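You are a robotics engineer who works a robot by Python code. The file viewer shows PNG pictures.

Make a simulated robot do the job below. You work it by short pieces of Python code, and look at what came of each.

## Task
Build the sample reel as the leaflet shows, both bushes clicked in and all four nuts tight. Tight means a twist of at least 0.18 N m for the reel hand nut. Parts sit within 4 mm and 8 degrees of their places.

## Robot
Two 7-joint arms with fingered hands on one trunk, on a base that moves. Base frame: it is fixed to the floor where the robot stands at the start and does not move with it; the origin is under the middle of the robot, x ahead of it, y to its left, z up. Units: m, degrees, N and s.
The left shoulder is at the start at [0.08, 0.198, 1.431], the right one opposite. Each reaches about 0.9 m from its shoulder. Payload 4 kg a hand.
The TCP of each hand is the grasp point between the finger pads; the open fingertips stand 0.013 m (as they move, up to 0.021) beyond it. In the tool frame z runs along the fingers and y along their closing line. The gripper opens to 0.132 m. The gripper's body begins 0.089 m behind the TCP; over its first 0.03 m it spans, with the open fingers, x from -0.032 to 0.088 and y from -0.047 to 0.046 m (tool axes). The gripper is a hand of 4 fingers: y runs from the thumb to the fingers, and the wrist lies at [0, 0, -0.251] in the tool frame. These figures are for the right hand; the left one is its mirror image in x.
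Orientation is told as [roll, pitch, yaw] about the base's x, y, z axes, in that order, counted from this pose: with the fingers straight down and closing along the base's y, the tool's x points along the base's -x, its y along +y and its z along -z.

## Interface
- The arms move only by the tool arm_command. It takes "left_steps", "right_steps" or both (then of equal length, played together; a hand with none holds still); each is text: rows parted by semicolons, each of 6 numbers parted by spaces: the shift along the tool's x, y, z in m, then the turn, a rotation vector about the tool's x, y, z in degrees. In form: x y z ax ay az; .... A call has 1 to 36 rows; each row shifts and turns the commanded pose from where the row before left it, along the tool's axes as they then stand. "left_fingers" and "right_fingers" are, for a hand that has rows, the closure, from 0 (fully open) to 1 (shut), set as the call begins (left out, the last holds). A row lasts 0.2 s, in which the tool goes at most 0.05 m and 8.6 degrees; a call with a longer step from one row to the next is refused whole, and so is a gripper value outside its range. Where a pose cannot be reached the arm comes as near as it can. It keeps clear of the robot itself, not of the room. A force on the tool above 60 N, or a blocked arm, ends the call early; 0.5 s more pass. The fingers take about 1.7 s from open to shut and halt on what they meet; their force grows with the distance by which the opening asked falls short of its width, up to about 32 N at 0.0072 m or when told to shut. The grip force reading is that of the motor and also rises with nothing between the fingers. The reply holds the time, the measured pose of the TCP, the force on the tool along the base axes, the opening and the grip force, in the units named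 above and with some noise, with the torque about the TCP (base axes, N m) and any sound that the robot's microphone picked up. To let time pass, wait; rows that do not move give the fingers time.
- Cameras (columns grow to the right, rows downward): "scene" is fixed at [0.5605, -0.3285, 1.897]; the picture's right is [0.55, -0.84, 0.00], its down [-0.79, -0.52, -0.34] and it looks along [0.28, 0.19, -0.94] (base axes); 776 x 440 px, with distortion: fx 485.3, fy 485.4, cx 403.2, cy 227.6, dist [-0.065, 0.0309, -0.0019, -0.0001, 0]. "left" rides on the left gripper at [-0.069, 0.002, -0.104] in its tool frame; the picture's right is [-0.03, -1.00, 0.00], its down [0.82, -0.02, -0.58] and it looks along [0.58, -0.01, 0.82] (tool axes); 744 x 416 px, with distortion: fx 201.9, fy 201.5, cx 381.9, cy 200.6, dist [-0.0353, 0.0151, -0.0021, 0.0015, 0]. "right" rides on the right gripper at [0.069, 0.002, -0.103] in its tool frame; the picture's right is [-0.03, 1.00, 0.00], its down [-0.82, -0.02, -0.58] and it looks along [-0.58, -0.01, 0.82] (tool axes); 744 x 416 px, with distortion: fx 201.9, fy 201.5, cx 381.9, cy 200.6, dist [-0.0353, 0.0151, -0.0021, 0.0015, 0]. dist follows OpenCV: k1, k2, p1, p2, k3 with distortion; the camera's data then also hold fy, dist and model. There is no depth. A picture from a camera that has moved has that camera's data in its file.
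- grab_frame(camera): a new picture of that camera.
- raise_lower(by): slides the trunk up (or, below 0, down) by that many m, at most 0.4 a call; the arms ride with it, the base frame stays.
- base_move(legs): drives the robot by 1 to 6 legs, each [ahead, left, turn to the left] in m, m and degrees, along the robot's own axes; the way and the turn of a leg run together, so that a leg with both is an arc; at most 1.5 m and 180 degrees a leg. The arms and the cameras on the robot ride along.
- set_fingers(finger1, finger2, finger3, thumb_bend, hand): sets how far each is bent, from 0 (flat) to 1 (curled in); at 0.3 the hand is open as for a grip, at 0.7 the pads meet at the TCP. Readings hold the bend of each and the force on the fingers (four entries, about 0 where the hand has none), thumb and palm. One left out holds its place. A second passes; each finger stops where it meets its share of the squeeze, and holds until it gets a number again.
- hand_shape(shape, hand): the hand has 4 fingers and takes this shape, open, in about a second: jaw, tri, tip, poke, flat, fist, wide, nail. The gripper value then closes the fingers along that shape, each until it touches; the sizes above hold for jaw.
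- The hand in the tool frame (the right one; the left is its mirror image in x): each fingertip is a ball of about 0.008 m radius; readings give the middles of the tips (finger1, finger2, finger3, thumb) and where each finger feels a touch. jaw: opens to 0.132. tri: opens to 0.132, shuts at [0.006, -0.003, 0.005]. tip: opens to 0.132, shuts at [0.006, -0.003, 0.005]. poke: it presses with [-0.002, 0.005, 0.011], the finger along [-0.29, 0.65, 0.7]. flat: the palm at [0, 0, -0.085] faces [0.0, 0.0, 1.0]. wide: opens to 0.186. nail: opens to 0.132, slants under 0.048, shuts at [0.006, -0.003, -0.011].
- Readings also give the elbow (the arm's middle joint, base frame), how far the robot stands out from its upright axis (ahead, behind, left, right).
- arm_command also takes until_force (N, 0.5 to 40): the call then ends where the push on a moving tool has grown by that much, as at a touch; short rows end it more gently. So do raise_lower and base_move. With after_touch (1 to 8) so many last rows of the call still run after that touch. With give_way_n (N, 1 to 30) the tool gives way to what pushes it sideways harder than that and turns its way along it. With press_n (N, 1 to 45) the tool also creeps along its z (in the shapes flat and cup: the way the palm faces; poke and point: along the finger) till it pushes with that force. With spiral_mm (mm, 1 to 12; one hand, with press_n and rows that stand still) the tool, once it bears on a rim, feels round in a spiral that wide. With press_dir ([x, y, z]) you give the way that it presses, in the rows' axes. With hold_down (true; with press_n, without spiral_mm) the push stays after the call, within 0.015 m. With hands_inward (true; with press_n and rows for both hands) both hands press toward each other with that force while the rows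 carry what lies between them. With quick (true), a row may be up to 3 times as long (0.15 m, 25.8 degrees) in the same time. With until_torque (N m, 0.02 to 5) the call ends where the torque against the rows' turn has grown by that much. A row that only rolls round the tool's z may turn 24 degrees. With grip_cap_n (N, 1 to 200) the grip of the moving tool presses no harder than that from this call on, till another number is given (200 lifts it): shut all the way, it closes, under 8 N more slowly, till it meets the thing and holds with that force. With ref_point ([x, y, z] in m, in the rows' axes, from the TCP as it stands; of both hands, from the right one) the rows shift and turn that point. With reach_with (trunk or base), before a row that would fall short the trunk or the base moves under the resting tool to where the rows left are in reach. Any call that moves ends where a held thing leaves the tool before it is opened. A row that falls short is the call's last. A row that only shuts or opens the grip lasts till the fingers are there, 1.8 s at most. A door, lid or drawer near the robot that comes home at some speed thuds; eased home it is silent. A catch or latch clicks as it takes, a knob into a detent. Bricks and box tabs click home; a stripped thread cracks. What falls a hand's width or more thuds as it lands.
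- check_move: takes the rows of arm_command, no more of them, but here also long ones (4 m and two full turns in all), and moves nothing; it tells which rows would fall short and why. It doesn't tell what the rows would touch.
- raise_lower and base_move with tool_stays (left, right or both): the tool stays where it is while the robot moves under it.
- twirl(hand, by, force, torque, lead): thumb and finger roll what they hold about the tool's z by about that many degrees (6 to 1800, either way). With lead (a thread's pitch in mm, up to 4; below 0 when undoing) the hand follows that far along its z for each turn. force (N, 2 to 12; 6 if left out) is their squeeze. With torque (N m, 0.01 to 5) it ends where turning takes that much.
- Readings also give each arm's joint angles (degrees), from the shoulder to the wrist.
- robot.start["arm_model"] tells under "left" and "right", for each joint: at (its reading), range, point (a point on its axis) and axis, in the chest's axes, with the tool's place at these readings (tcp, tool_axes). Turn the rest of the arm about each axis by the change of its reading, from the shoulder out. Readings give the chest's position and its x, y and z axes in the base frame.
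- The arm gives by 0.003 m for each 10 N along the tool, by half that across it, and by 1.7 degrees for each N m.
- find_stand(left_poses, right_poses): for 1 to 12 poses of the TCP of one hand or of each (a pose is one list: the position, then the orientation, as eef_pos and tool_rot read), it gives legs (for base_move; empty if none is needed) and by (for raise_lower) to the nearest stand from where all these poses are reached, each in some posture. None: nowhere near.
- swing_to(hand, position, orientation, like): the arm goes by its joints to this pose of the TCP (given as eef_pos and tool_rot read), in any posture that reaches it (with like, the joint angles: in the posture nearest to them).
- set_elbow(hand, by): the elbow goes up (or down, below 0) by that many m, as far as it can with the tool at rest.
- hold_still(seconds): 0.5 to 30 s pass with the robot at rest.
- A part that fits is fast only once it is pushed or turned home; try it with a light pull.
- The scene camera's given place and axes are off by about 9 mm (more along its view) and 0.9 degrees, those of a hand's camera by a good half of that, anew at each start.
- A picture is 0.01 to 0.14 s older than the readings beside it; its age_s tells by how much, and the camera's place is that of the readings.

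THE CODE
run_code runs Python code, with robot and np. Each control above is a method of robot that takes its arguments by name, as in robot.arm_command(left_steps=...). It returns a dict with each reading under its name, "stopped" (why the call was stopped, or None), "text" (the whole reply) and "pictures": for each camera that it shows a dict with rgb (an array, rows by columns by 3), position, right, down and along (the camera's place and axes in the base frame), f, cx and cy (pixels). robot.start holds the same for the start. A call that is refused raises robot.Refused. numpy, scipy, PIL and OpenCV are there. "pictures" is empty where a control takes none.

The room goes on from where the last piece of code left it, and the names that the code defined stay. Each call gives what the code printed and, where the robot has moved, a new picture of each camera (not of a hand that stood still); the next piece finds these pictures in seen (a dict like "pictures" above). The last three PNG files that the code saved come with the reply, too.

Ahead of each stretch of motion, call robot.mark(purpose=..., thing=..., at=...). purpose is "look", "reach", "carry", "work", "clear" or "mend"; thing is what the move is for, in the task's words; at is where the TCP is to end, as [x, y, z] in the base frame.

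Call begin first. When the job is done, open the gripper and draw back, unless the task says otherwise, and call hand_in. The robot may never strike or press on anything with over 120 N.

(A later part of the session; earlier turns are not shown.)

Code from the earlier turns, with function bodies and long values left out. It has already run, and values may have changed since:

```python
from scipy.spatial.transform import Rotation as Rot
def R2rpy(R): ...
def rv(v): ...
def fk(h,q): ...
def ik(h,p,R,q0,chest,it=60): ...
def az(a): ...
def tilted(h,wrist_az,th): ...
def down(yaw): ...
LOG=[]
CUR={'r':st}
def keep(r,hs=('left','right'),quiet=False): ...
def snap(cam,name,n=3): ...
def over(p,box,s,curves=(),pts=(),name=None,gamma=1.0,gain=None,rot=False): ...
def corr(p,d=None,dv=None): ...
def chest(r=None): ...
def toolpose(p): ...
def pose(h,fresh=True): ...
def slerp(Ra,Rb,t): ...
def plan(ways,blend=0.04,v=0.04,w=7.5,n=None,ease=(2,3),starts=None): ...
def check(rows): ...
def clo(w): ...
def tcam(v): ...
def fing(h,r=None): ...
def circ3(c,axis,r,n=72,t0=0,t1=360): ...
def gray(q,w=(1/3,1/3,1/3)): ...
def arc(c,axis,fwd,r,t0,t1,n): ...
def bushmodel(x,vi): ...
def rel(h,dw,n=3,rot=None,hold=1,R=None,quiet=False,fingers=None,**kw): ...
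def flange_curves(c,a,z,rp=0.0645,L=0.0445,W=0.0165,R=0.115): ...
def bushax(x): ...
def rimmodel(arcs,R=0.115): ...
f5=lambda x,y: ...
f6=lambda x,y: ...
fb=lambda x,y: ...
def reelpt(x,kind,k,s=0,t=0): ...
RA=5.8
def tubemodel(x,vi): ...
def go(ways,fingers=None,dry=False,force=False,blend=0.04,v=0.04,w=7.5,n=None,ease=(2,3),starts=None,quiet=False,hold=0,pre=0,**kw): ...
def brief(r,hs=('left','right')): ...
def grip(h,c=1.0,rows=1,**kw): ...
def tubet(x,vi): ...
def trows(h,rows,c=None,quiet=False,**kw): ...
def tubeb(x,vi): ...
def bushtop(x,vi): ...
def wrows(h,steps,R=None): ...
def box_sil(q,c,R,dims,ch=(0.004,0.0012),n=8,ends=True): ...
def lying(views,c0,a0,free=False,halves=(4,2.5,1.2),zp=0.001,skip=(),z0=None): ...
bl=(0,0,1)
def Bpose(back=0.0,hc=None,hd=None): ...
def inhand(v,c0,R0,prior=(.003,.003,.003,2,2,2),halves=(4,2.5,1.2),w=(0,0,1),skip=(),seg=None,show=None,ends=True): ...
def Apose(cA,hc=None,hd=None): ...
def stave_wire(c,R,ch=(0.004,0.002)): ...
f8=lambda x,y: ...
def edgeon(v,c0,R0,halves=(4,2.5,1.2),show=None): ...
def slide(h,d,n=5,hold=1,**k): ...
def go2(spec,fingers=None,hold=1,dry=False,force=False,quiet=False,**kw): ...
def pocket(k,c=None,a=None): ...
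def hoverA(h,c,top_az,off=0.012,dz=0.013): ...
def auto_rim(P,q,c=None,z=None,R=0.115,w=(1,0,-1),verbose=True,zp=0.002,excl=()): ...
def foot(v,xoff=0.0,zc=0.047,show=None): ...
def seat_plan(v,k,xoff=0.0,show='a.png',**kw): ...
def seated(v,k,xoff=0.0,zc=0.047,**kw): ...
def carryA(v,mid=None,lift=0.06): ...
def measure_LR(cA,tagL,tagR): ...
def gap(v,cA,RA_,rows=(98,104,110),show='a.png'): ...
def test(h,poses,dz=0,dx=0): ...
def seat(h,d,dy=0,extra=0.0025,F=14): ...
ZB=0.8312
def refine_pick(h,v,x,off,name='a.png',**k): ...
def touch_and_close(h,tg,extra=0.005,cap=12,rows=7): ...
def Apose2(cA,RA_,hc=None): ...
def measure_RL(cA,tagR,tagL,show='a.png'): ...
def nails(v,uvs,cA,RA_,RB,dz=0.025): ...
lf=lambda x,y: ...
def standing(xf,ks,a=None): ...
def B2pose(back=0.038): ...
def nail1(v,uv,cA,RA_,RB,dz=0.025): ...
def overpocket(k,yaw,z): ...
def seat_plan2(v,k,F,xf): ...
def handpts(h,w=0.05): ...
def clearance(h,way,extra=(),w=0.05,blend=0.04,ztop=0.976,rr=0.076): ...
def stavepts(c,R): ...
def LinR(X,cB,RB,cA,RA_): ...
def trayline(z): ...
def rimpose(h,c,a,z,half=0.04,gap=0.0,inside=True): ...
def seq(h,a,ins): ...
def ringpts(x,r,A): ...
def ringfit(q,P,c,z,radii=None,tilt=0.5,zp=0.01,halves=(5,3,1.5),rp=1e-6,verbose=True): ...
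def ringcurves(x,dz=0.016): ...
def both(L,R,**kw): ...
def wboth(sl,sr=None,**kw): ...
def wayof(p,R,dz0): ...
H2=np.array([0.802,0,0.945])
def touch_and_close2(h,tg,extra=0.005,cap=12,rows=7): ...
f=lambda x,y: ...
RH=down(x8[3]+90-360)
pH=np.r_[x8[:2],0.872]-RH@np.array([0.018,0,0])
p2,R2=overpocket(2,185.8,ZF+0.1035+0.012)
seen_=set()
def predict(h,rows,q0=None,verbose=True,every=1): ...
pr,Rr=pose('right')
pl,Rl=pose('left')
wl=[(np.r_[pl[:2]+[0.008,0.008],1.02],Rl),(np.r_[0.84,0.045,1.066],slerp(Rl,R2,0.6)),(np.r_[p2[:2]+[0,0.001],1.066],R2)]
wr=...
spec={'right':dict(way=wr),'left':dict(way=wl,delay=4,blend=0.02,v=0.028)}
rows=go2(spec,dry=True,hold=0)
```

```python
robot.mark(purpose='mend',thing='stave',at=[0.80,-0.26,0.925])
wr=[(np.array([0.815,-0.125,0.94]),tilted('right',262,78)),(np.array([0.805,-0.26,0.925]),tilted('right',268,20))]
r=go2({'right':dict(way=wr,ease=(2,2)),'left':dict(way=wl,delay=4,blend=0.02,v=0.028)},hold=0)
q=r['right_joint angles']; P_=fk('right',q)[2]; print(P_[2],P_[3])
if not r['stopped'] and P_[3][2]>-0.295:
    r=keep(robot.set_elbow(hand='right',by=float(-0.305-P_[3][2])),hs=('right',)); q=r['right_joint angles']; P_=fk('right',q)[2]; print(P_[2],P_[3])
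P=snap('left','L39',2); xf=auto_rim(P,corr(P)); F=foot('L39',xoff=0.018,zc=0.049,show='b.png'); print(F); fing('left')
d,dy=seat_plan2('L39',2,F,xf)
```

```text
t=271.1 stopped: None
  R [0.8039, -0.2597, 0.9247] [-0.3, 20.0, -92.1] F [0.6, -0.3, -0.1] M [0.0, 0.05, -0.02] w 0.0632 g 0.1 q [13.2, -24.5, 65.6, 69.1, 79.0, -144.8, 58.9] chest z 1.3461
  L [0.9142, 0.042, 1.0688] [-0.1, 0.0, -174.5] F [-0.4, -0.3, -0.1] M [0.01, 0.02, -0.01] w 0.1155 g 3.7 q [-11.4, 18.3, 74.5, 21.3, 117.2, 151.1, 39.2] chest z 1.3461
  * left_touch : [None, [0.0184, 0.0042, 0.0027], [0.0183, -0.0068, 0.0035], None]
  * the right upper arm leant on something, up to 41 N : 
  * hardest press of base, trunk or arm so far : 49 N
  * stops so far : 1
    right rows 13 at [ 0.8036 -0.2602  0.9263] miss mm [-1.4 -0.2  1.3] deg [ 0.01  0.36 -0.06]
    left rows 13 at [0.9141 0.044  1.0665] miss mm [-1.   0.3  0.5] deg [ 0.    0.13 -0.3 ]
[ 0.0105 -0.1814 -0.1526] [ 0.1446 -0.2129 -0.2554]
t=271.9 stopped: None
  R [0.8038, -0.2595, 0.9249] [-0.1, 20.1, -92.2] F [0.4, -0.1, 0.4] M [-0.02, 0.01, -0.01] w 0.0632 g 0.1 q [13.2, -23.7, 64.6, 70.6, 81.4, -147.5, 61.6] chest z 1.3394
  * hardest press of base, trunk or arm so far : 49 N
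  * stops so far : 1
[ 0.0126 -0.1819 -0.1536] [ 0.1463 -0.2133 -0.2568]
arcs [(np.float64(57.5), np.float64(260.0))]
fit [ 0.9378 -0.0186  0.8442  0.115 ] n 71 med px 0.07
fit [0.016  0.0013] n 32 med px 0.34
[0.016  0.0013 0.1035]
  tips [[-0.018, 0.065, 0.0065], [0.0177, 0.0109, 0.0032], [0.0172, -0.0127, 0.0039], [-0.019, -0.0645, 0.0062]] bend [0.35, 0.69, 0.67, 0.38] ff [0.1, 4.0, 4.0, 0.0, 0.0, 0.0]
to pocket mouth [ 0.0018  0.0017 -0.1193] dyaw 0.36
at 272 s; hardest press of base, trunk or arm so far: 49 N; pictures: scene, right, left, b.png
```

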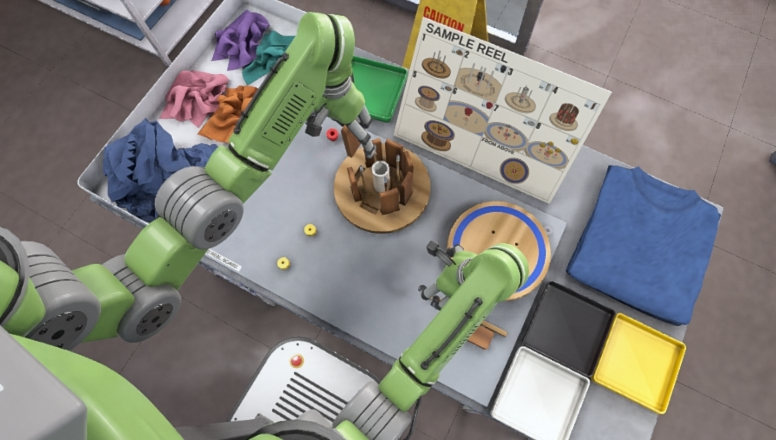

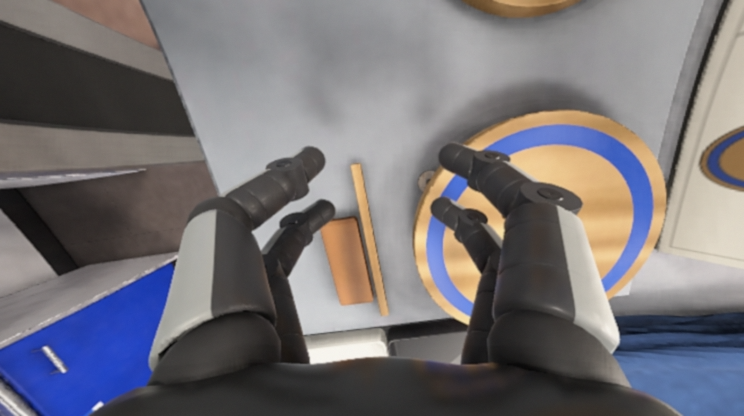

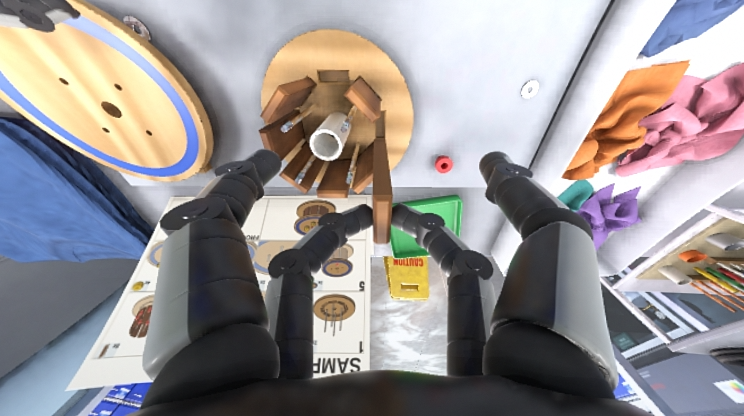

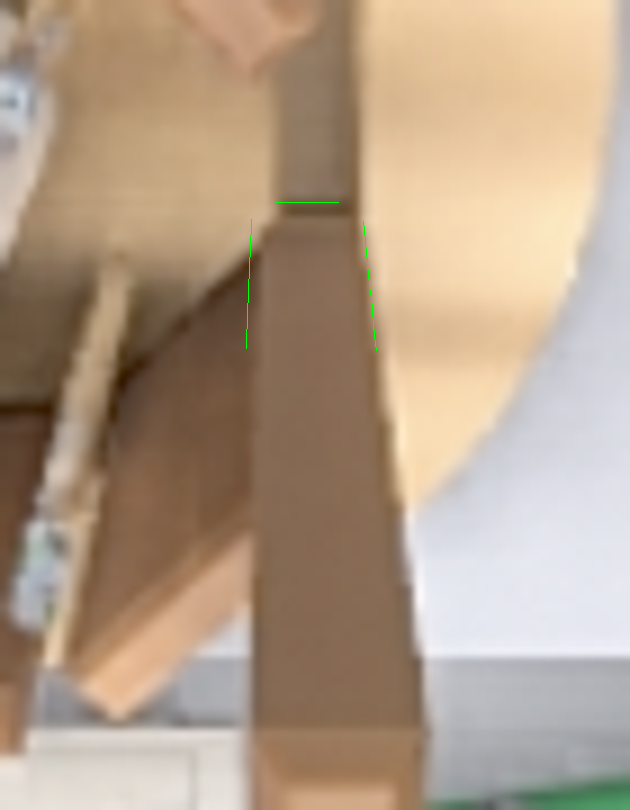

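```python
def endpose(c,axis,zb,lean):
    R=Rot.from_rotvec(np.radians(lean)*az(axis)).as_matrix()@down(axis+90-360)   # wrist leans away from the robot
    return np.r_[c[:2],zb]-R@np.array([0.018,0,0.005]),R
PR=snap('right','R61',2); q=corr(PR)
x8,m=lying([(q,gray(PR,bl))],[0.7603,-0.3639],96,halves=(3,2,1.2),zp=0.001)
over(q,(290,190,420,320),6,stave_wire(x8[:3],rv([0,0,x8[3]])),name='a.png')
for lean in (0,10,15):
    a=endpose(x8,x8[3],ZB+0.0085+0.012,lean); b=endpose([0.785,-0.15],92,ZB+0.0085,lean)
    way=[(a[0]+[0.015,0.02,0.03],slerp(pose('right')[1],a[1],0.8)),a,(a[0]+[0,0,0.03],a[1]),(b[0]+[0,0,0.04],b[1]),b]
    rows=plan({'right':way},blend=0.005)['right']
    print(lean,a[1][:,2].round(2),check({'right':rows})[:200],predict('right',rows,verbose=False))
```

```text
fit [ 0.7583 -0.3616  0.8409 95.4256  0.109   0.04    0.012 ] n 55 med px 0.09
0 [ 0.  0. -1.] every row is in reach (array([-0.031,  0.083,  0.308]), array([ -18.5951,  -28.4699,   65.8434,   61.921 ,   42.6393, -123.0633,  154.0238]))
10 [-0.17 -0.02 -0.98] every row is in reach (array([-0.018,  0.118,  0.343]), array([ -16.2559,  -20.8097,   70.9622,   44.8708,   51.3294, -131.5504,  157.5861]))
15 [-0.26 -0.02 -0.97] every row is in reach (array([-0.008,  0.129,  0.353]), array([ -15.2715,  -15.7652,   72.2108,   35.6389,   54.9964, -134.8319,  159.0302]))
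at 272 s; hardest press of base, trunk or arm so far: 49 N; pictures: scene, a.png
```

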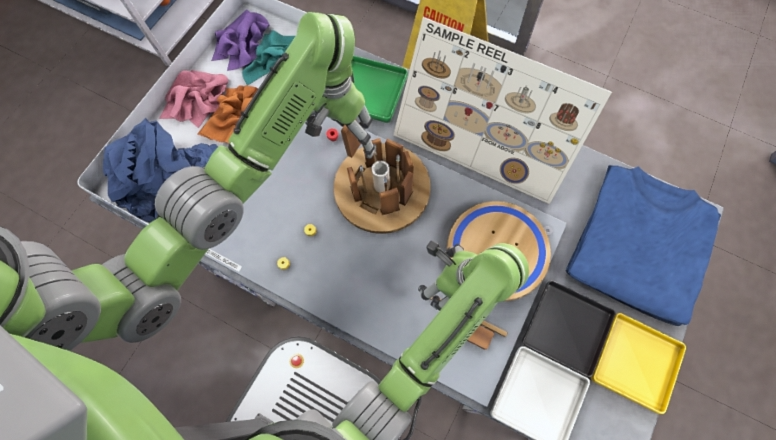

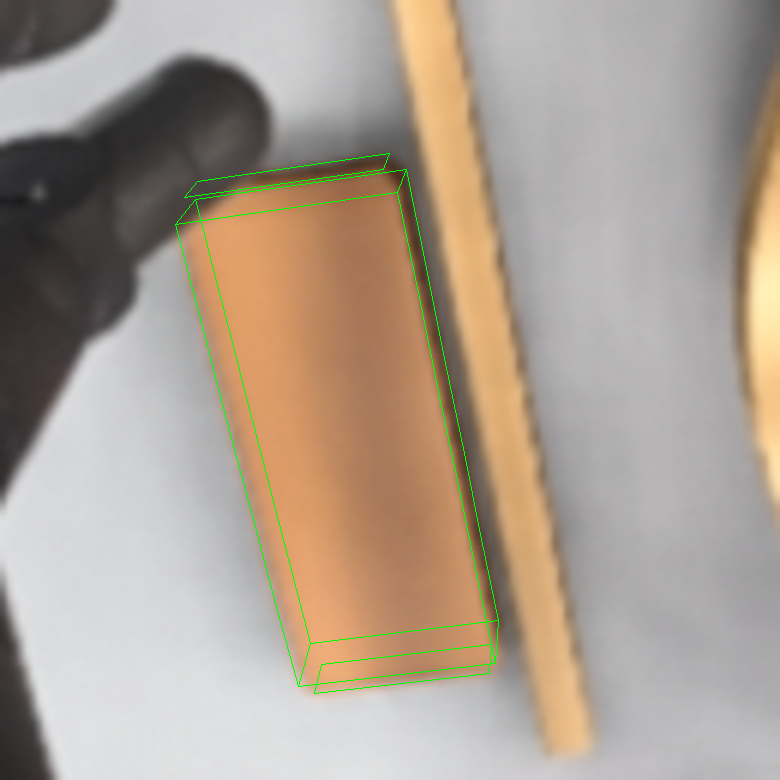

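```python
LEAN=17
F=np.array([0.0188,0.0003,0.1035]); d,dy=seat_plan2('L39',2,F,xf)
a=endpose([0.7595,-0.363],95.6,ZB+0.0085+0.016,LEAN); p0,R0=pose('left')
wr=[(a[0]+[0.015,0.02,0.028],slerp(pose('right')[1],a[1],0.85)),a]
spec={'right':dict(way=wr,blend=0.02),'left':dict(way=[(p0+[d[0],d[1],-0.015],R0),(p0+[d[0],d[1],d[2]+0.011],down(185.8))],v=0.022,blend=0.01)}
rows=go2(spec,dry=True); w,_=predict('right',rows['right'],verbose=False); print(w); assert w[0]>-0.01
robot.mark(purpose='carry',thing='stave',at=list(map(float,p2-[0,0,0.02])))
r=go2(spec,fingers={'right':clo(0.127)})
P=snap('left','L40',3); xf=auto_rim(P,corr(P)); d,dy=seat_plan2('L40',2,F,xf)
over(corr(P),(180,20,460,300),4,flange_curves(xf[:2],RA,xf[2]),name='a.png')
PR=snap('right','R62',2); q=corr(PR)
x8,m=lying([(q,gray(PR,bl))],[0.7595,-0.363],95.6,halves=(4,2.5,1.2),zp=0.002)
over(q,(230,20,530,220),4,stave_wire(x8[:3],rv([0,0,x8[3]])),name='b.png')
p,R=toolpose(PR); print('ball to stave centre',x8[:3]-(p+R@np.array([0.018,0,0.005]))); fing('right')
```

```text
to pocket mouth [-0.0009  0.0004 -0.1193] dyaw 0.36
rows 16 every row is in reach
[-0.003  0.134  0.357]
t=275.3 stopped: None
  R [0.7455, -0.365, 0.862] [0.2, -16.8, -174.4] F [0.2, -0.2, 0.0] M [0.0, 0.04, -0.02] w 0.1262 g 0.2 q [14.6, -26.7, 77.0, 44.6, 52.2, -144.0, 130.7] chest z 1.3432
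  L [0.9133, 0.0434, 0.9597] [0.0, 0.0, -174.1] F [-0.6, -0.1, -0.1] M [-0.03, -0.01, -0.01] w 0.1155 g 3.8 q [-11.4, 12.7, 60.3, 32.7, 130.4, 133.9, 52.8] chest z 1.3432
  * left_touch : [None, [0.0175, 0.0053, 0.0028], [0.0185, -0.0069, 0.0044], None]
  * hardest press of base, trunk or arm so far : 49 N
  * stops so far : 1
    right rows 16 at [ 0.7449 -0.3642  0.864 ] miss mm [ 1.   0.4 -1.7] deg [-0.15 -0.16 -0.13]
    left rows 16 at [0.9125 0.0441 0.9592] miss mm [0.1 0.2 0.5] deg [-0.03  0.18  0.2 ]
arcs [(np.float64(65.0), np.float64(245.0))]
fit [ 0.9375 -0.0182  0.8451  0.115 ] n 64 med px 0.07
to pocket mouth [ 0.0001 -0.     -0.0105] dyaw -0.20
fit [ 0.7591 -0.3617  0.8401 95.109   0.109   0.04    0.012 ] n 55 med px 0.18
ball to stave centre [-0.0015  0.001  -0.0139]
  tips [[0.0178, 0.0725, 0.0055], [-0.018, 0.0719, 0.0055], [-0.0179, -0.0721, 0.0046], [0.0188, -0.0716, 0.0052]] bend [0.32, 0.31, 0.31, 0.32] ff [0.0, 0.0, 0.1, 0.1, 0.0, 0.0]
at 275 s; hardest press of base, trunk or arm so far: 49 N; pictures: scene, right, left, a.png, b.png
```

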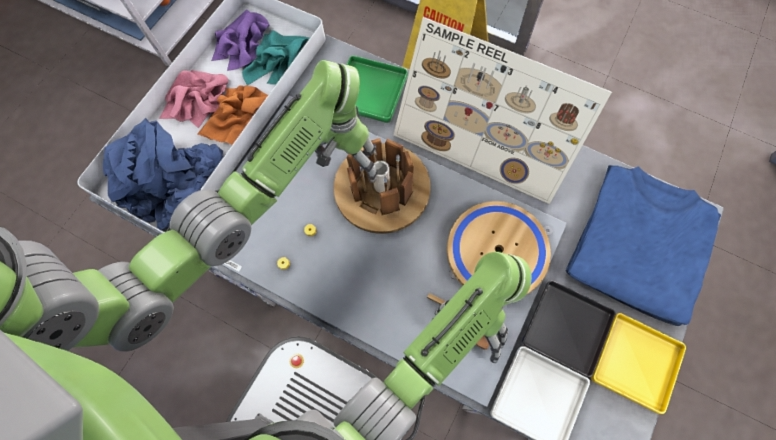

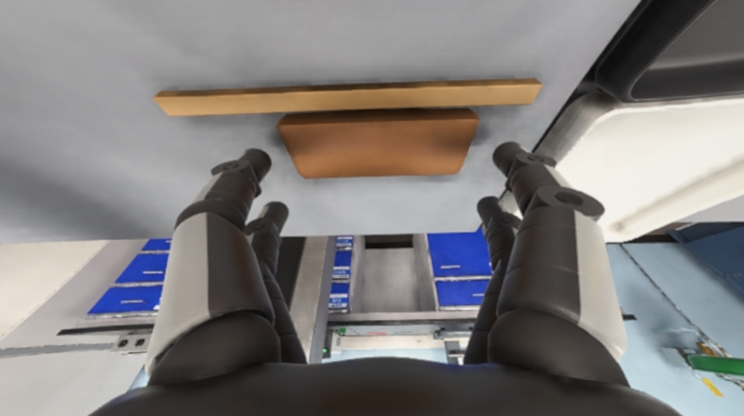

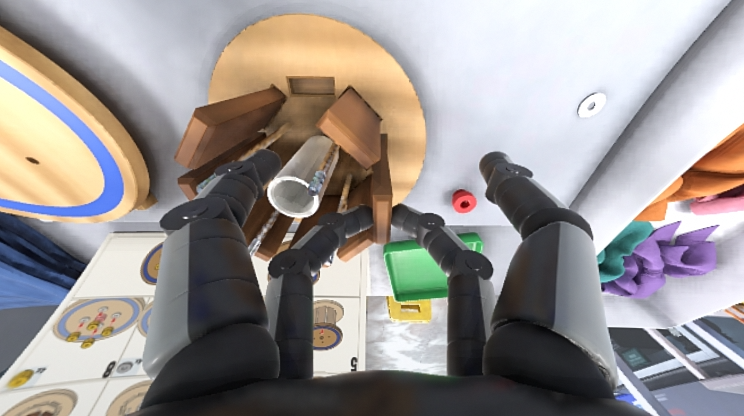

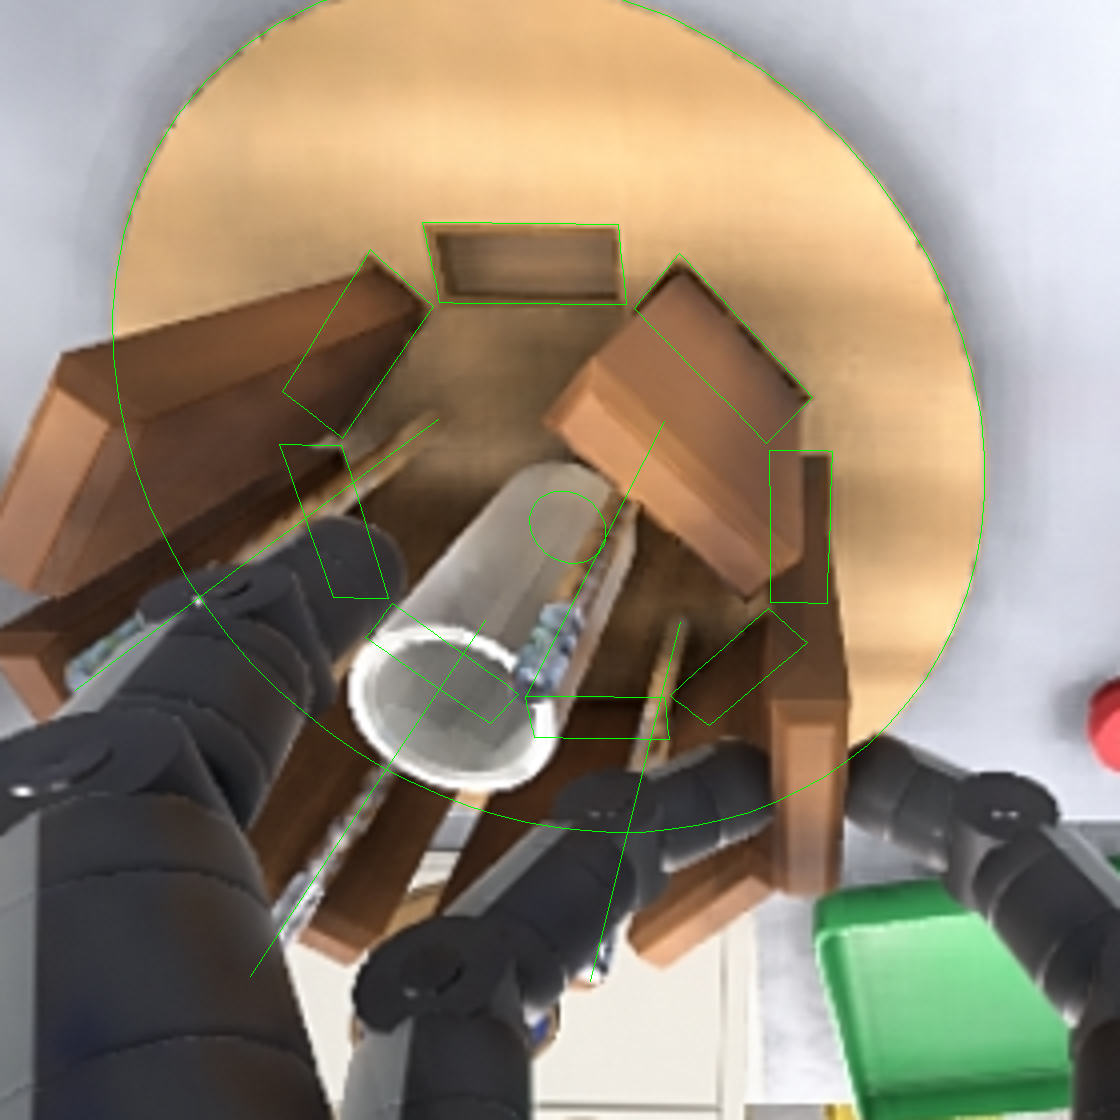

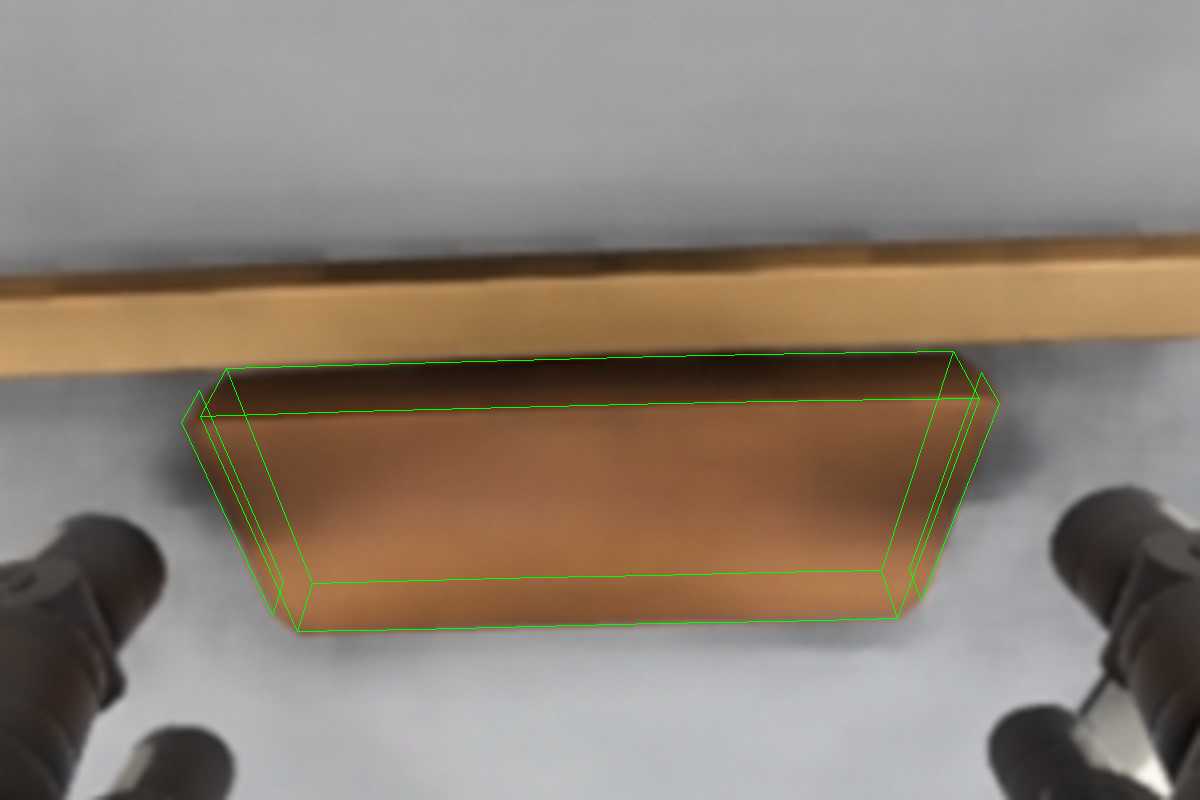

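```python
pl,Rl=pose('left'); tot=-d[2]+0.008+0.002; n=6
L=wrows('left',[[d[0]/2,d[1]/2,-tot/n]]*2+[[0,0,-tot/n]]*(n-2)+[[0,0,0]])
R_=wrows('right',[[-0.0008,0.0005,-0.003]]*2+[[0,0,-0.002],[0,0,-0.001]]+[[0,0,0]]*3)
r=both(L,R_,until_force=14); dd=pose('left')[0]-pl; print('depth %.4f'%(d[2]-dd[2]))
P=snap('left','L41',3); t=seated('L41',2,xoff=0.0185,zc=0.049); xf=auto_rim(P,corr(P),verbose=False)
over(corr(P),(140,20,470,320),3.5,standing(xf,[2,5,3]),name='a.png')
r=keep(robot.set_fingers(hand='right',finger1=0.46,thumb_bend=0.46),hs=('right',)); fing('right')
PR=snap('right','R63',2); over(corr(PR),(230,40,530,240),4,name='b.png')
```

```text
t=277.2 stopped: None
  L [0.9146, 0.0414, 0.9385] [0.0, 0.0, -174.1] F [-0.8, -0.1, 0.9] M [-0.01, 0.01, 0.01] w 0.1155 g 3.4 q [-11.4, 12.9, 56.7, 34.2, 132.7, 130.4, 55.2] chest z 1.3431
  R [0.7436, -0.3646, 0.8539] [0.1, -16.8, -174.3] F [-0.3, 0.2, 0.4] M [0.03, -0.01, 0.02] w 0.1262 g 0.1 q [14.4, -26.4, 75.3, 45.3, 51.0, -142.3, 129.6] chest z 1.3431
  * left_touch : [None, [0.0166, 0.0051, 0.0028], [0.0186, -0.0069, 0.0029], None]
  * hardest press of base, trunk or arm so far : 49 N
  * stops so far : 1
depth 0.0104
flange [ 0.9389 -0.0184  0.8449] stave top rel pocket mouth [-0.     -0.0005  0.0989]
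t=278.4 stopped: None
  R [0.7435, -0.3647, 0.854] [0.1, -16.8, -174.3] F [0.6, -0.3, 0.9] M [-0.03, 0.01, 0.01] w 0.1091 g 0.9 q [14.4, -26.5, 75.3, 45.3, 51.0, -142.3, 129.6] chest z 1.3431
  * right_mean force : [0.0, 0.03, 0.0]
  * right_touch : [[0.0191, 0.0524, 0.0073], None, None, [0.0189, -0.058, 0.0078]]
  * hardest press of base, trunk or arm so far : 49 N
  * stops so far : 1
  tips [[0.0177, 0.0584, 0.0075], [-0.018, 0.0719, 0.0055], [-0.0179, -0.0721, 0.0046], [0.0178, -0.0641, 0.0054]] bend [0.39, 0.31, 0.31, 0.34] ff [1.0, 0.0, 0.1, 0.1, 1.0, 0.0]
at 278 s; hardest press of base, trunk or arm so far: 49 N; pictures: scene, right, left, a.png, b.png
```

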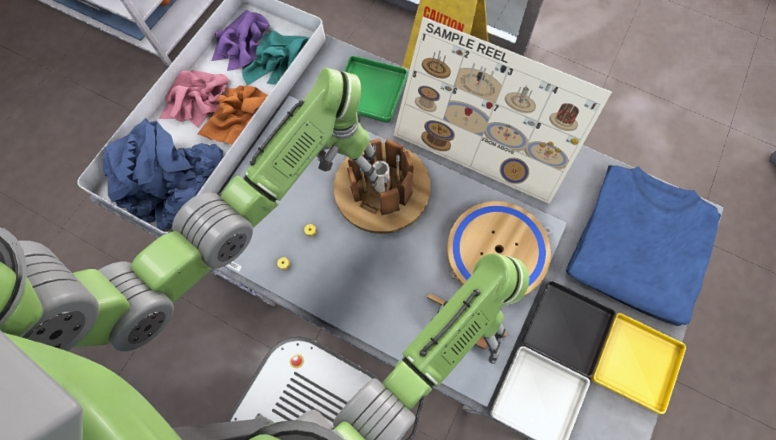

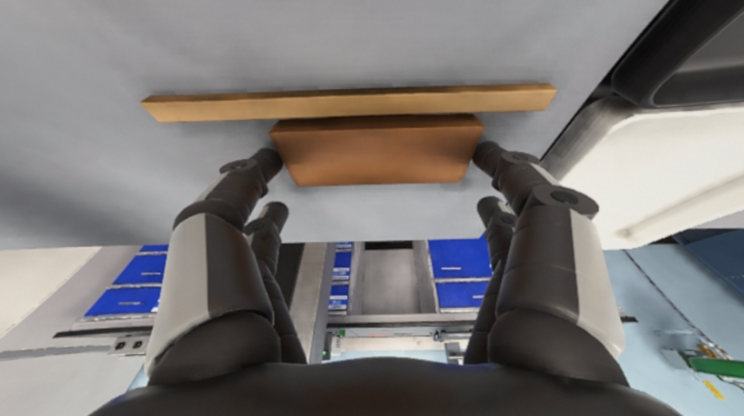

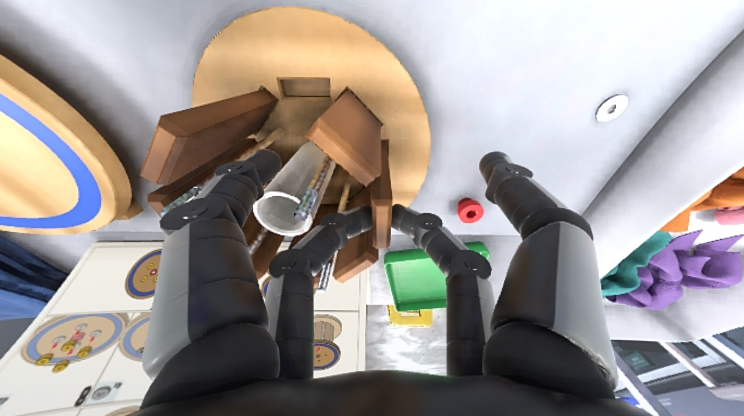

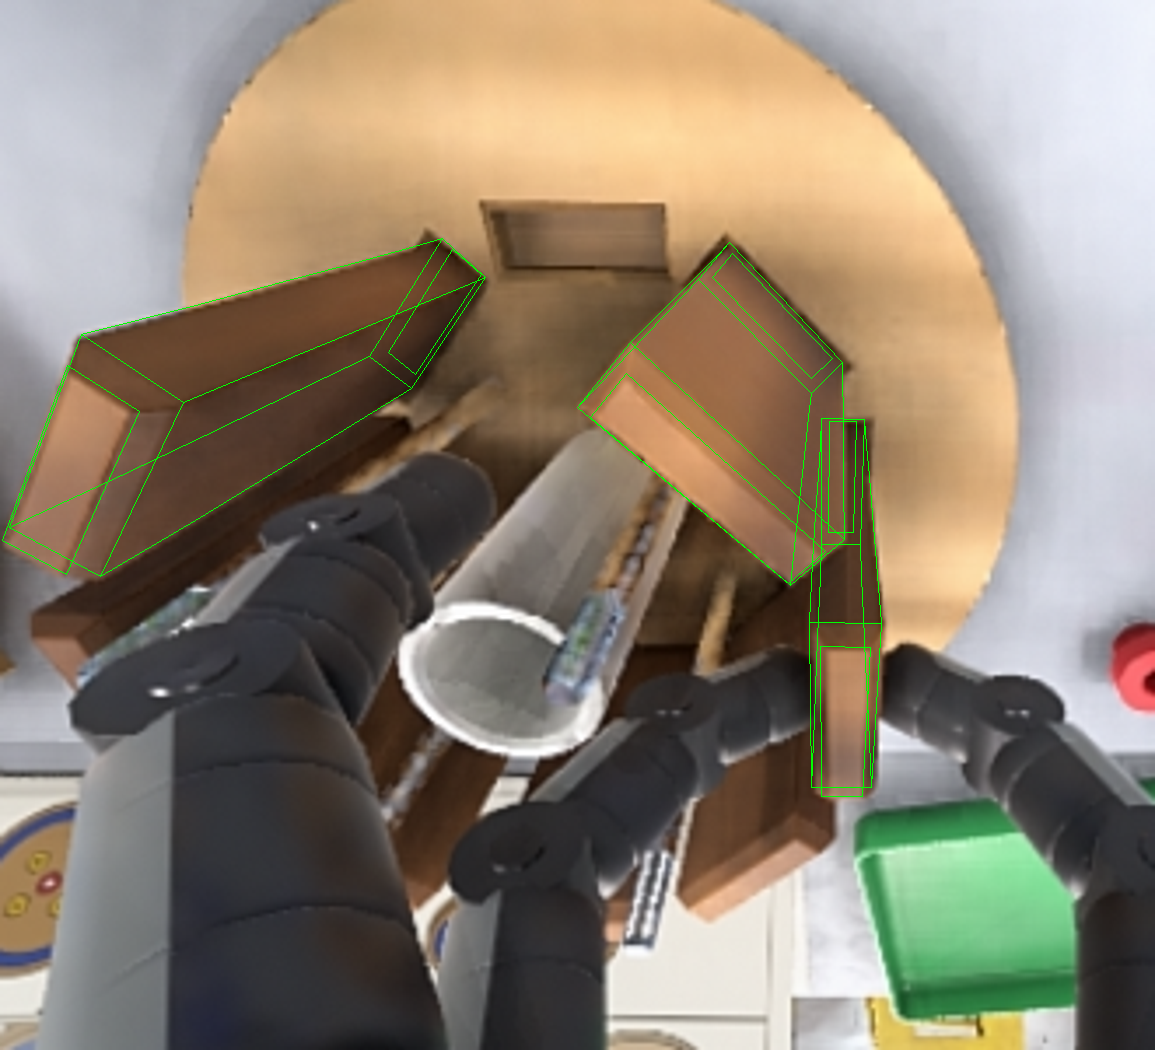

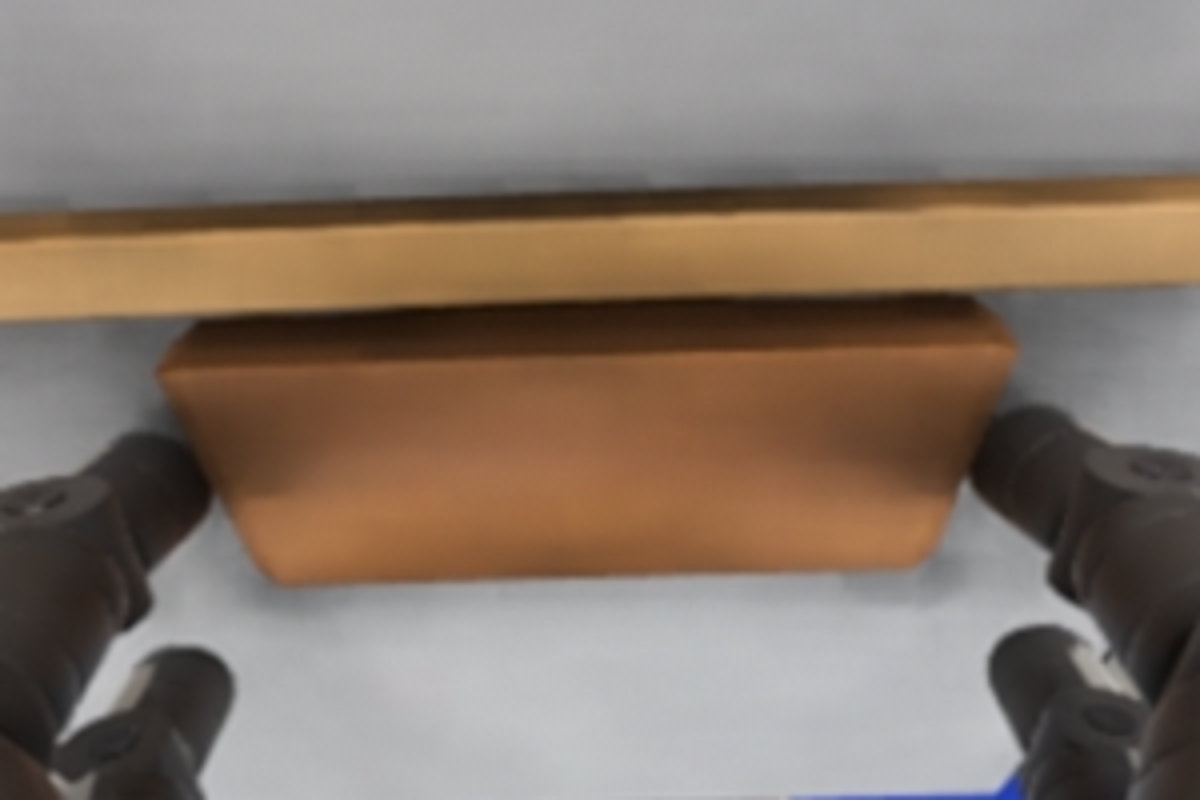

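```python
robot.mark(purpose='clear',thing='stave',at=list(map(float,pose('left')[0]+[0,0,0.07])))
r=keep(robot.set_fingers(hand='left',finger2=0.62,finger3=0.62)); fing('left'); fing('right')
```

```text
t=279.7 stopped: None
  L [0.9145, 0.0418, 0.9384] [0.0, 0.0, -174.1] F [0.5, -0.6, 0.7] M [0.0, -0.01, -0.02] w 0.1155 g 0.1 q [-11.4, 12.9, 56.6, 34.2, 132.7, 130.4, 55.2] chest z 1.3432
  R [0.7434, -0.3642, 0.8544] [0.0, -16.7, -174.3] F [-1.3, 0.6, 1.5] M [0.11, -0.02, 0.05] w 0.1066 g 3.9 q [14.5, -26.5, 75.4, 45.2, 51.2, -142.4, 129.5] chest z 1.3432
  * left_mean force : [-0.04, -0.08, 0.17]
  * right_mean force : [-0.5, 0.7, 0.76]
  * right_touch : [[0.0194, 0.0539, 0.0075], None, None, [0.0192, -0.0564, 0.0069]]
  * hardest press of base, trunk or arm so far : 49 N
  * stops so far : 1
  tips [[-0.018, 0.065, 0.0065], [0.0179, 0.0211, 0.0042], [0.0178, -0.0212, 0.0055], [-0.019, -0.0645, 0.0062]] bend [0.35, 0.63, 0.62, 0.38] ff [0.0, 0.1, 0.0, 0.1, 0.0, 0.0]
  tips [[0.018, 0.0605, 0.0062], [-0.018, 0.0719, 0.0055], [-0.0179, -0.0721, 0.0046], [0.0187, -0.0619, 0.0065]] bend [0.39, 0.31, 0.31, 0.35] ff [3.6, 0.1, 0.0, 0.0, 4.7, 0.0]
at 280 s; hardest press of base, trunk or arm so far: 49 N; pictures: scene
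```

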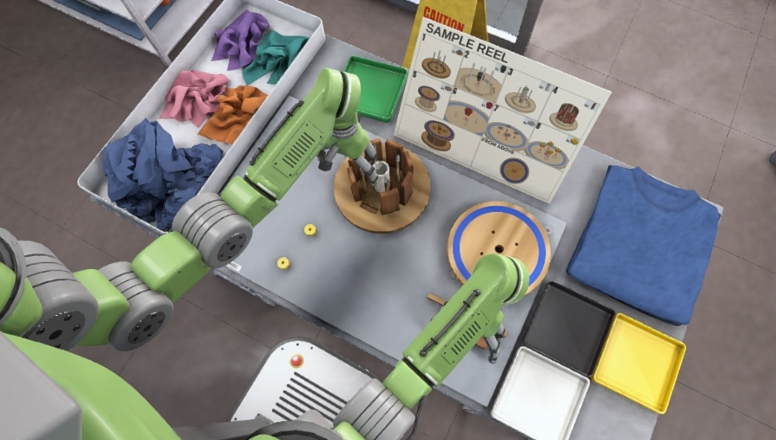

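```python
HD=262
def B2pose(back=0.038):
    R=down(HD-90); return H2+[0,0,0.0475+back]-R@np.array([0.018,0,0]),R
pl,Rl=pose('left'); pr,Rr=pose('right'); pb,Rb=B2pose()
b=endpose([0.783,-0.155],92,0,LEAN); tz=pr[2]
wr=[(pr+[-0.002,0,0.022],Rr),(np.r_[b[0][:2],tz+0.022],b[1]),(np.r_[b[0][:2],tz+0.004],b[1])]
wl=[(pl+[0,0,0.08],Rl),(pb,Rb)]
spec={'right':dict(way=wr,blend=0.008,v=0.022,ease=(3,3)),'left':dict(way=wl,blend=0.02)}
rows=go2(spec,dry=True); w,qq=predict('right',rows['right'],verbose=False); print(w,qq.round(),clearance('right',wr,w=0.125,ztop=0.95)); assert w[0]>-0.01
robot.mark(purpose='carry',thing='stave',at=list(map(float,wr[-1][0])))
r=go2(spec,hold=0); fing('right')
r=trows('right',wrows('right',[[0,0,-0.0025]]*3),until_force=2.0); fing('right')
PR=snap('right','R64',2); q=corr(PR); p,R=toolpose(PR)
x8,m=lying([(q,gray(PR,bl))],(p+R@np.array([0.018,0,0.005]))[:2],92,halves=(4,2.5,1.2),zp=0.002)
over(q,(230,40,530,240),4,stave_wire(x8[:3],rv([0,0,x8[3]])),name='b.png')
```

```text
rows 16 every row is in reach
[-0.003  0.149  0.38 ] [ -14.  -15.   77.   29.   56. -136.  159.] (np.float64(0.022), np.float64(0.8363))
t=282.9 stopped: stopped in row 14 (right hand): the held thing left the tool; the commanded pose is now the measured one
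  R [0.7657, -0.1683, 0.8755] [0.1, -17.1, -177.7] F [0.1, -1.2, -0.1] M [0.04, -0.04, -0.03] w 0.0926 g 0.1 q [-12.8, -18.1, 84.4, 24.7, 56.3, -137.2, 157.9] chest z 1.3427
  L [0.7836, 0.0022, 1.0328] [0.1, 0.1, 171.9] F [0.2, 0.2, -0.2] M [-0.01, 0.02, -0.01] w 0.1155 g 0.0 q [-19.6, -23.0, 95.7, 45.6, 105.5, 164.2, 22.2] chest z 1.3427
  * hardest press of base, trunk or arm so far : 49 N
  * stops so far : 1
  * stopped in row 14 (right hand) : the held thing left the tool; the commanded pose is now the measured one
    right rows 15 at [ 0.7658 -0.1687  0.8765] miss mm [ -1.4 -13.1  16.7] deg [-0.22  0.12  0.36]
    left rows 15 at [0.7839 0.0023 1.0322] miss mm [-0.3 -0.2  1.7] deg [ 0.1   0.06 -0.08]
  tips [[0.018, 0.0531, 0.0063], [-0.018, 0.0719, 0.0055], [-0.0179, -0.0721, 0.0046], [0.0188, -0.0558, 0.0077]] bend [0.43, 0.31, 0.31, 0.37] ff [0.1, 0.1, 0.1, 0.1, 0.0, 0.0]
t=283.9 stopped: None
  R [0.766, -0.1671, 0.869] [0.2, -17.2, -177.7] F [-0.8, 0.1, -0.3] M [-0.01, -0.02, -0.05] w 0.0926 g 0.0 q [-12.9, -17.9, 83.0, 25.1, 55.4, -135.9, 157.1] chest z 1.3427
  * hardest press of base, trunk or arm so far : 49 N
  * stops so far : 1
  tips [[0.018, 0.0531, 0.0063], [-0.018, 0.0719, 0.0055], [-0.0179, -0.0721, 0.0046], [0.0188, -0.0558, 0.0077]] bend [0.43, 0.31, 0.31, 0.37] ff [0.1, 0.0, 0.0, 0.1, 0.0, 0.0]
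fit [ 0.7797 -0.1721  0.8387 92.9961  0.109   0.04    0.012 ] n 47 med px 0.17
at 284 s; hardest press of base, trunk or arm so far: 49 N; pictures: scene, right, left, b.png
```

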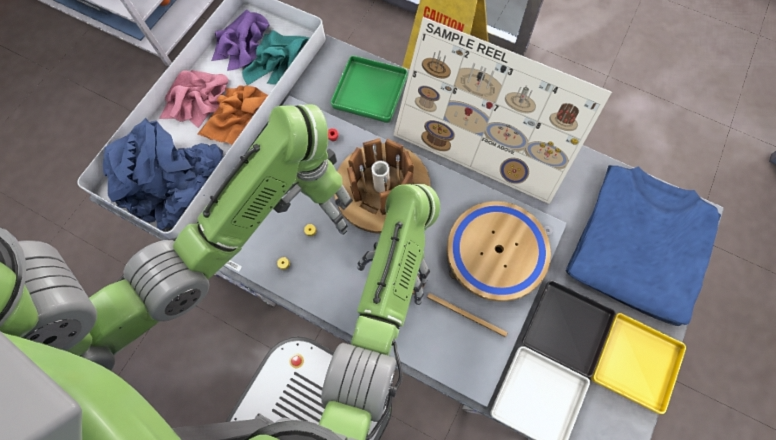

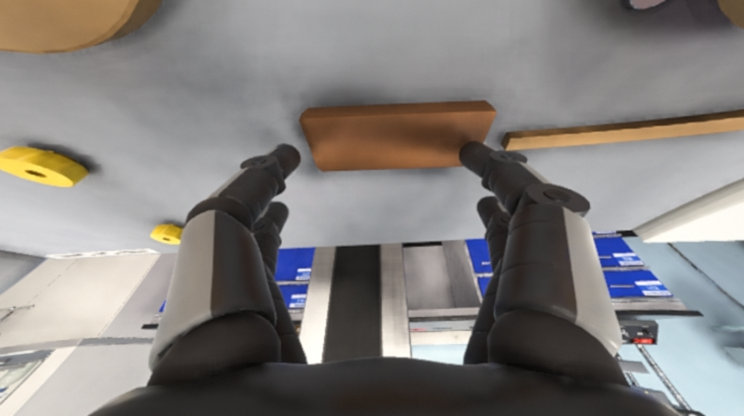

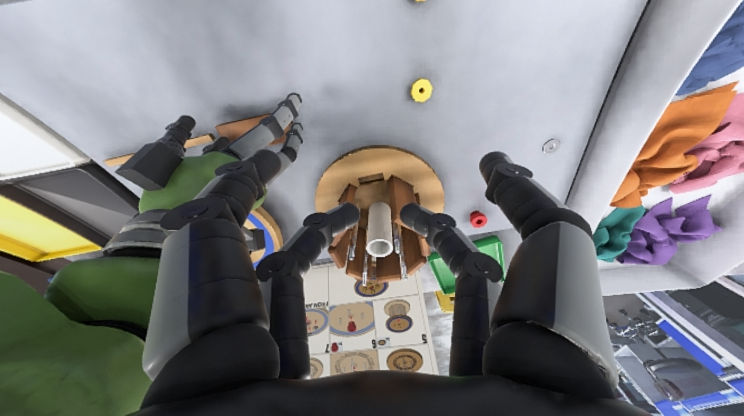

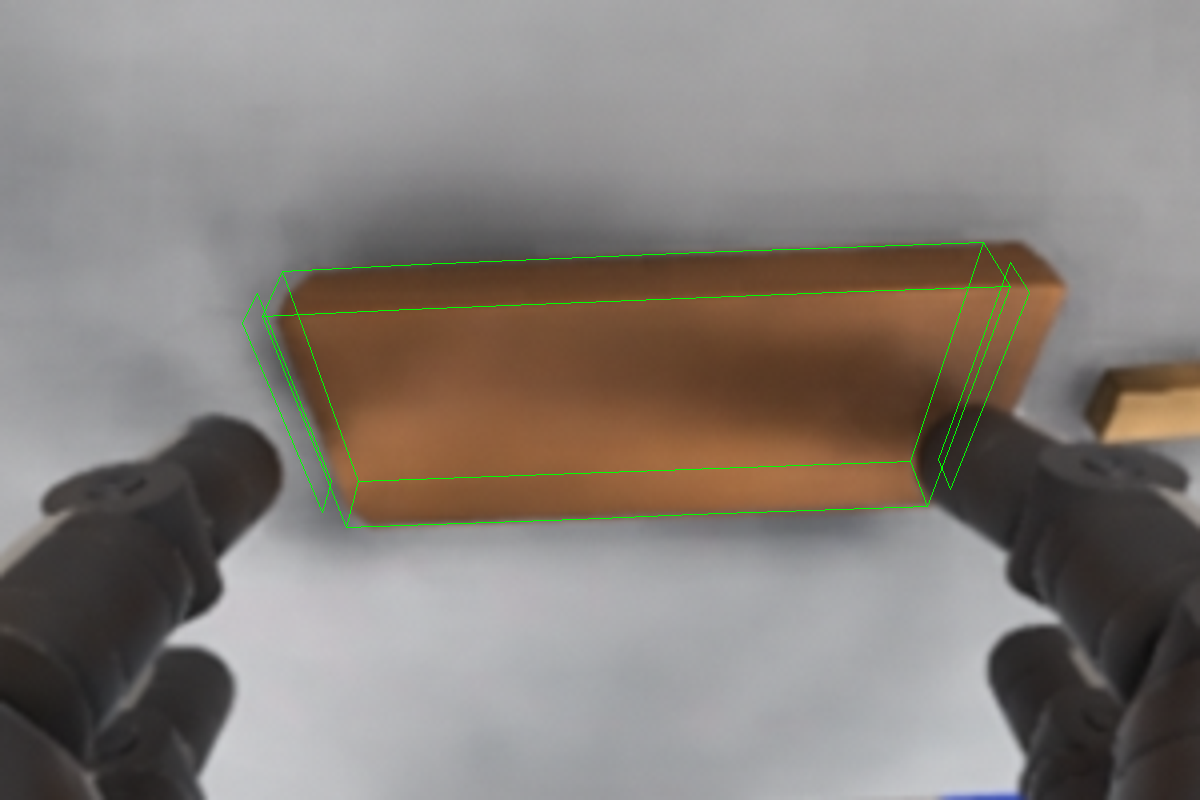

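```python
x8,m=lying([(q,gray(PR,bl))],[0.780,-0.179],93,halves=(4,2.5,1.2),zp=0.002)
ph,Rh=hoverA('right',x8,x8[3],off=0.010,dz=0.015); p1,R1=pose('right'); print(ph,R2rpy(Rh))
way=[(0.5*(p1+ph)*[1,1,0]+[0,0,0.882],slerp(R1,Rh,0.3)),(ph+[0,0,0.012],slerp(R1,Rh,0.92)),(ph,Rh)]
spec={'right':dict(way=way,blend=0.01)}
rows=go2(spec,dry=True); w,qq=predict('right',rows['right'],verbose=False); print(w,qq.round(),clearance('right',way,w=0.11,ztop=0.95))
# the hand-over that follows
pa,Ra=Apose2(np.array([0.01,0,0.008]),np.eye(3),H2)
way2=[(ph+[0,-0.01,0.05],Rh),(np.array([0.80,-0.15,0.935]),slerp(Rh,Ra,0.85)),(pa,Ra)]
rows2=plan({'right':way2},starts={'right':(ph,Rh)})['right']; print(predict('right',rows2,q0=qq,every=3))
```

```text
fit [ 0.7802 -0.1769  0.8391 93.0068  0.109   0.04    0.012 ] n 52 med px 0.15
[ 0.7807 -0.1868  0.8592] [  0.       0.     -86.9932]
rows 16 every row is in reach
[0.003 0.129 0.358] [ -12.  -27.   64.   66.   46. -128.   60.] (np.float64(0.032), np.float64(0.8462))
1 [ -12.  -28.   66.   66.   48. -131.   61.] j3 [ 0.001 -0.214 -0.148] j4 [ 0.129 -0.187 -0.258] wrist dist 0.357 err 0.000
4 [  -1.  -33.   72.   69.   65. -132.   57.] j3 [-0.013 -0.198 -0.141] j4 [ 0.12  -0.197 -0.249] wrist dist 0.343 err 0.000
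7 [  11.  -33.   69.   67.   84. -126.   47.] j3 [-0.012 -0.179 -0.141] j4 [ 0.113 -0.204 -0.256] wrist dist 0.342 err 0.000
10 [  19.  -30.   63.   59.  103. -122.   37.] j3 [-0.    -0.171 -0.146] j4 [ 0.115 -0.21  -0.267] wrist dist 0.346 err 0.000
13 [  15.  -25.   53.   52.  117. -111.   25.] j3 [ 0.01  -0.179 -0.152] j4 [ 0.117 -0.207 -0.283] wrist dist 0.336 err 0.000
16 [  0. -22.  47.  50. 120. -93.  13.] j3 [ 0.016 -0.197 -0.156] j4 [ 0.121 -0.197 -0.292] wrist dist 0.329 err 0.000
(array([-0.014,  0.113,  0.329]), array([ -1.2321, -21.0477,  46.3479,  49.5995, 120.7966, -91.1685,  11.3101]))
at 284 s; hardest press of base, trunk or arm so far: 49 N; pictures: scene
```

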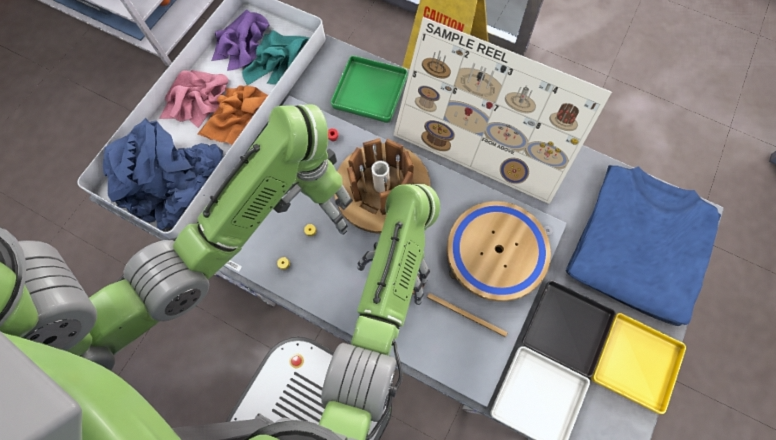

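```python
robot.mark(purpose='reach',thing='stave',at=list(map(float,ph-[0,0,0.012])))
r=go2(spec,fingers={'right':clo(0.053)})
assert not r['stopped']
snap('right','R65',2); tg=refine_pick('right','R65',x8,0.010)
```

```text
t=287.2 stopped: None
  R [0.7814, -0.1869, 0.8593] [0.2, 0.0, -87.0] F [0.3, 0.4, -0.2] M [0.01, -0.03, 0.02] w 0.0533 g 0.0 q [-12.3, -27.4, 64.1, 66.3, 46.0, -128.7, 60.1] chest z 1.3389
  * hardest press of base, trunk or arm so far : 49 N
  * stops so far : 1
    right rows 16 at [ 0.7806 -0.1876  0.8593] miss mm [-0.1 -0.8  0.1] deg [-0.13 -0.38  0.07]
fit [ 0.7796 -0.1774  0.8388 93.1232  0.109   0.04    0.012 ] n 55 med px 0.12
pick shift [-0.0004  0.0002 -0.011 ]
at 287 s; hardest press of base, trunk or arm so far: 49 N; pictures: scene, right, a.png
```

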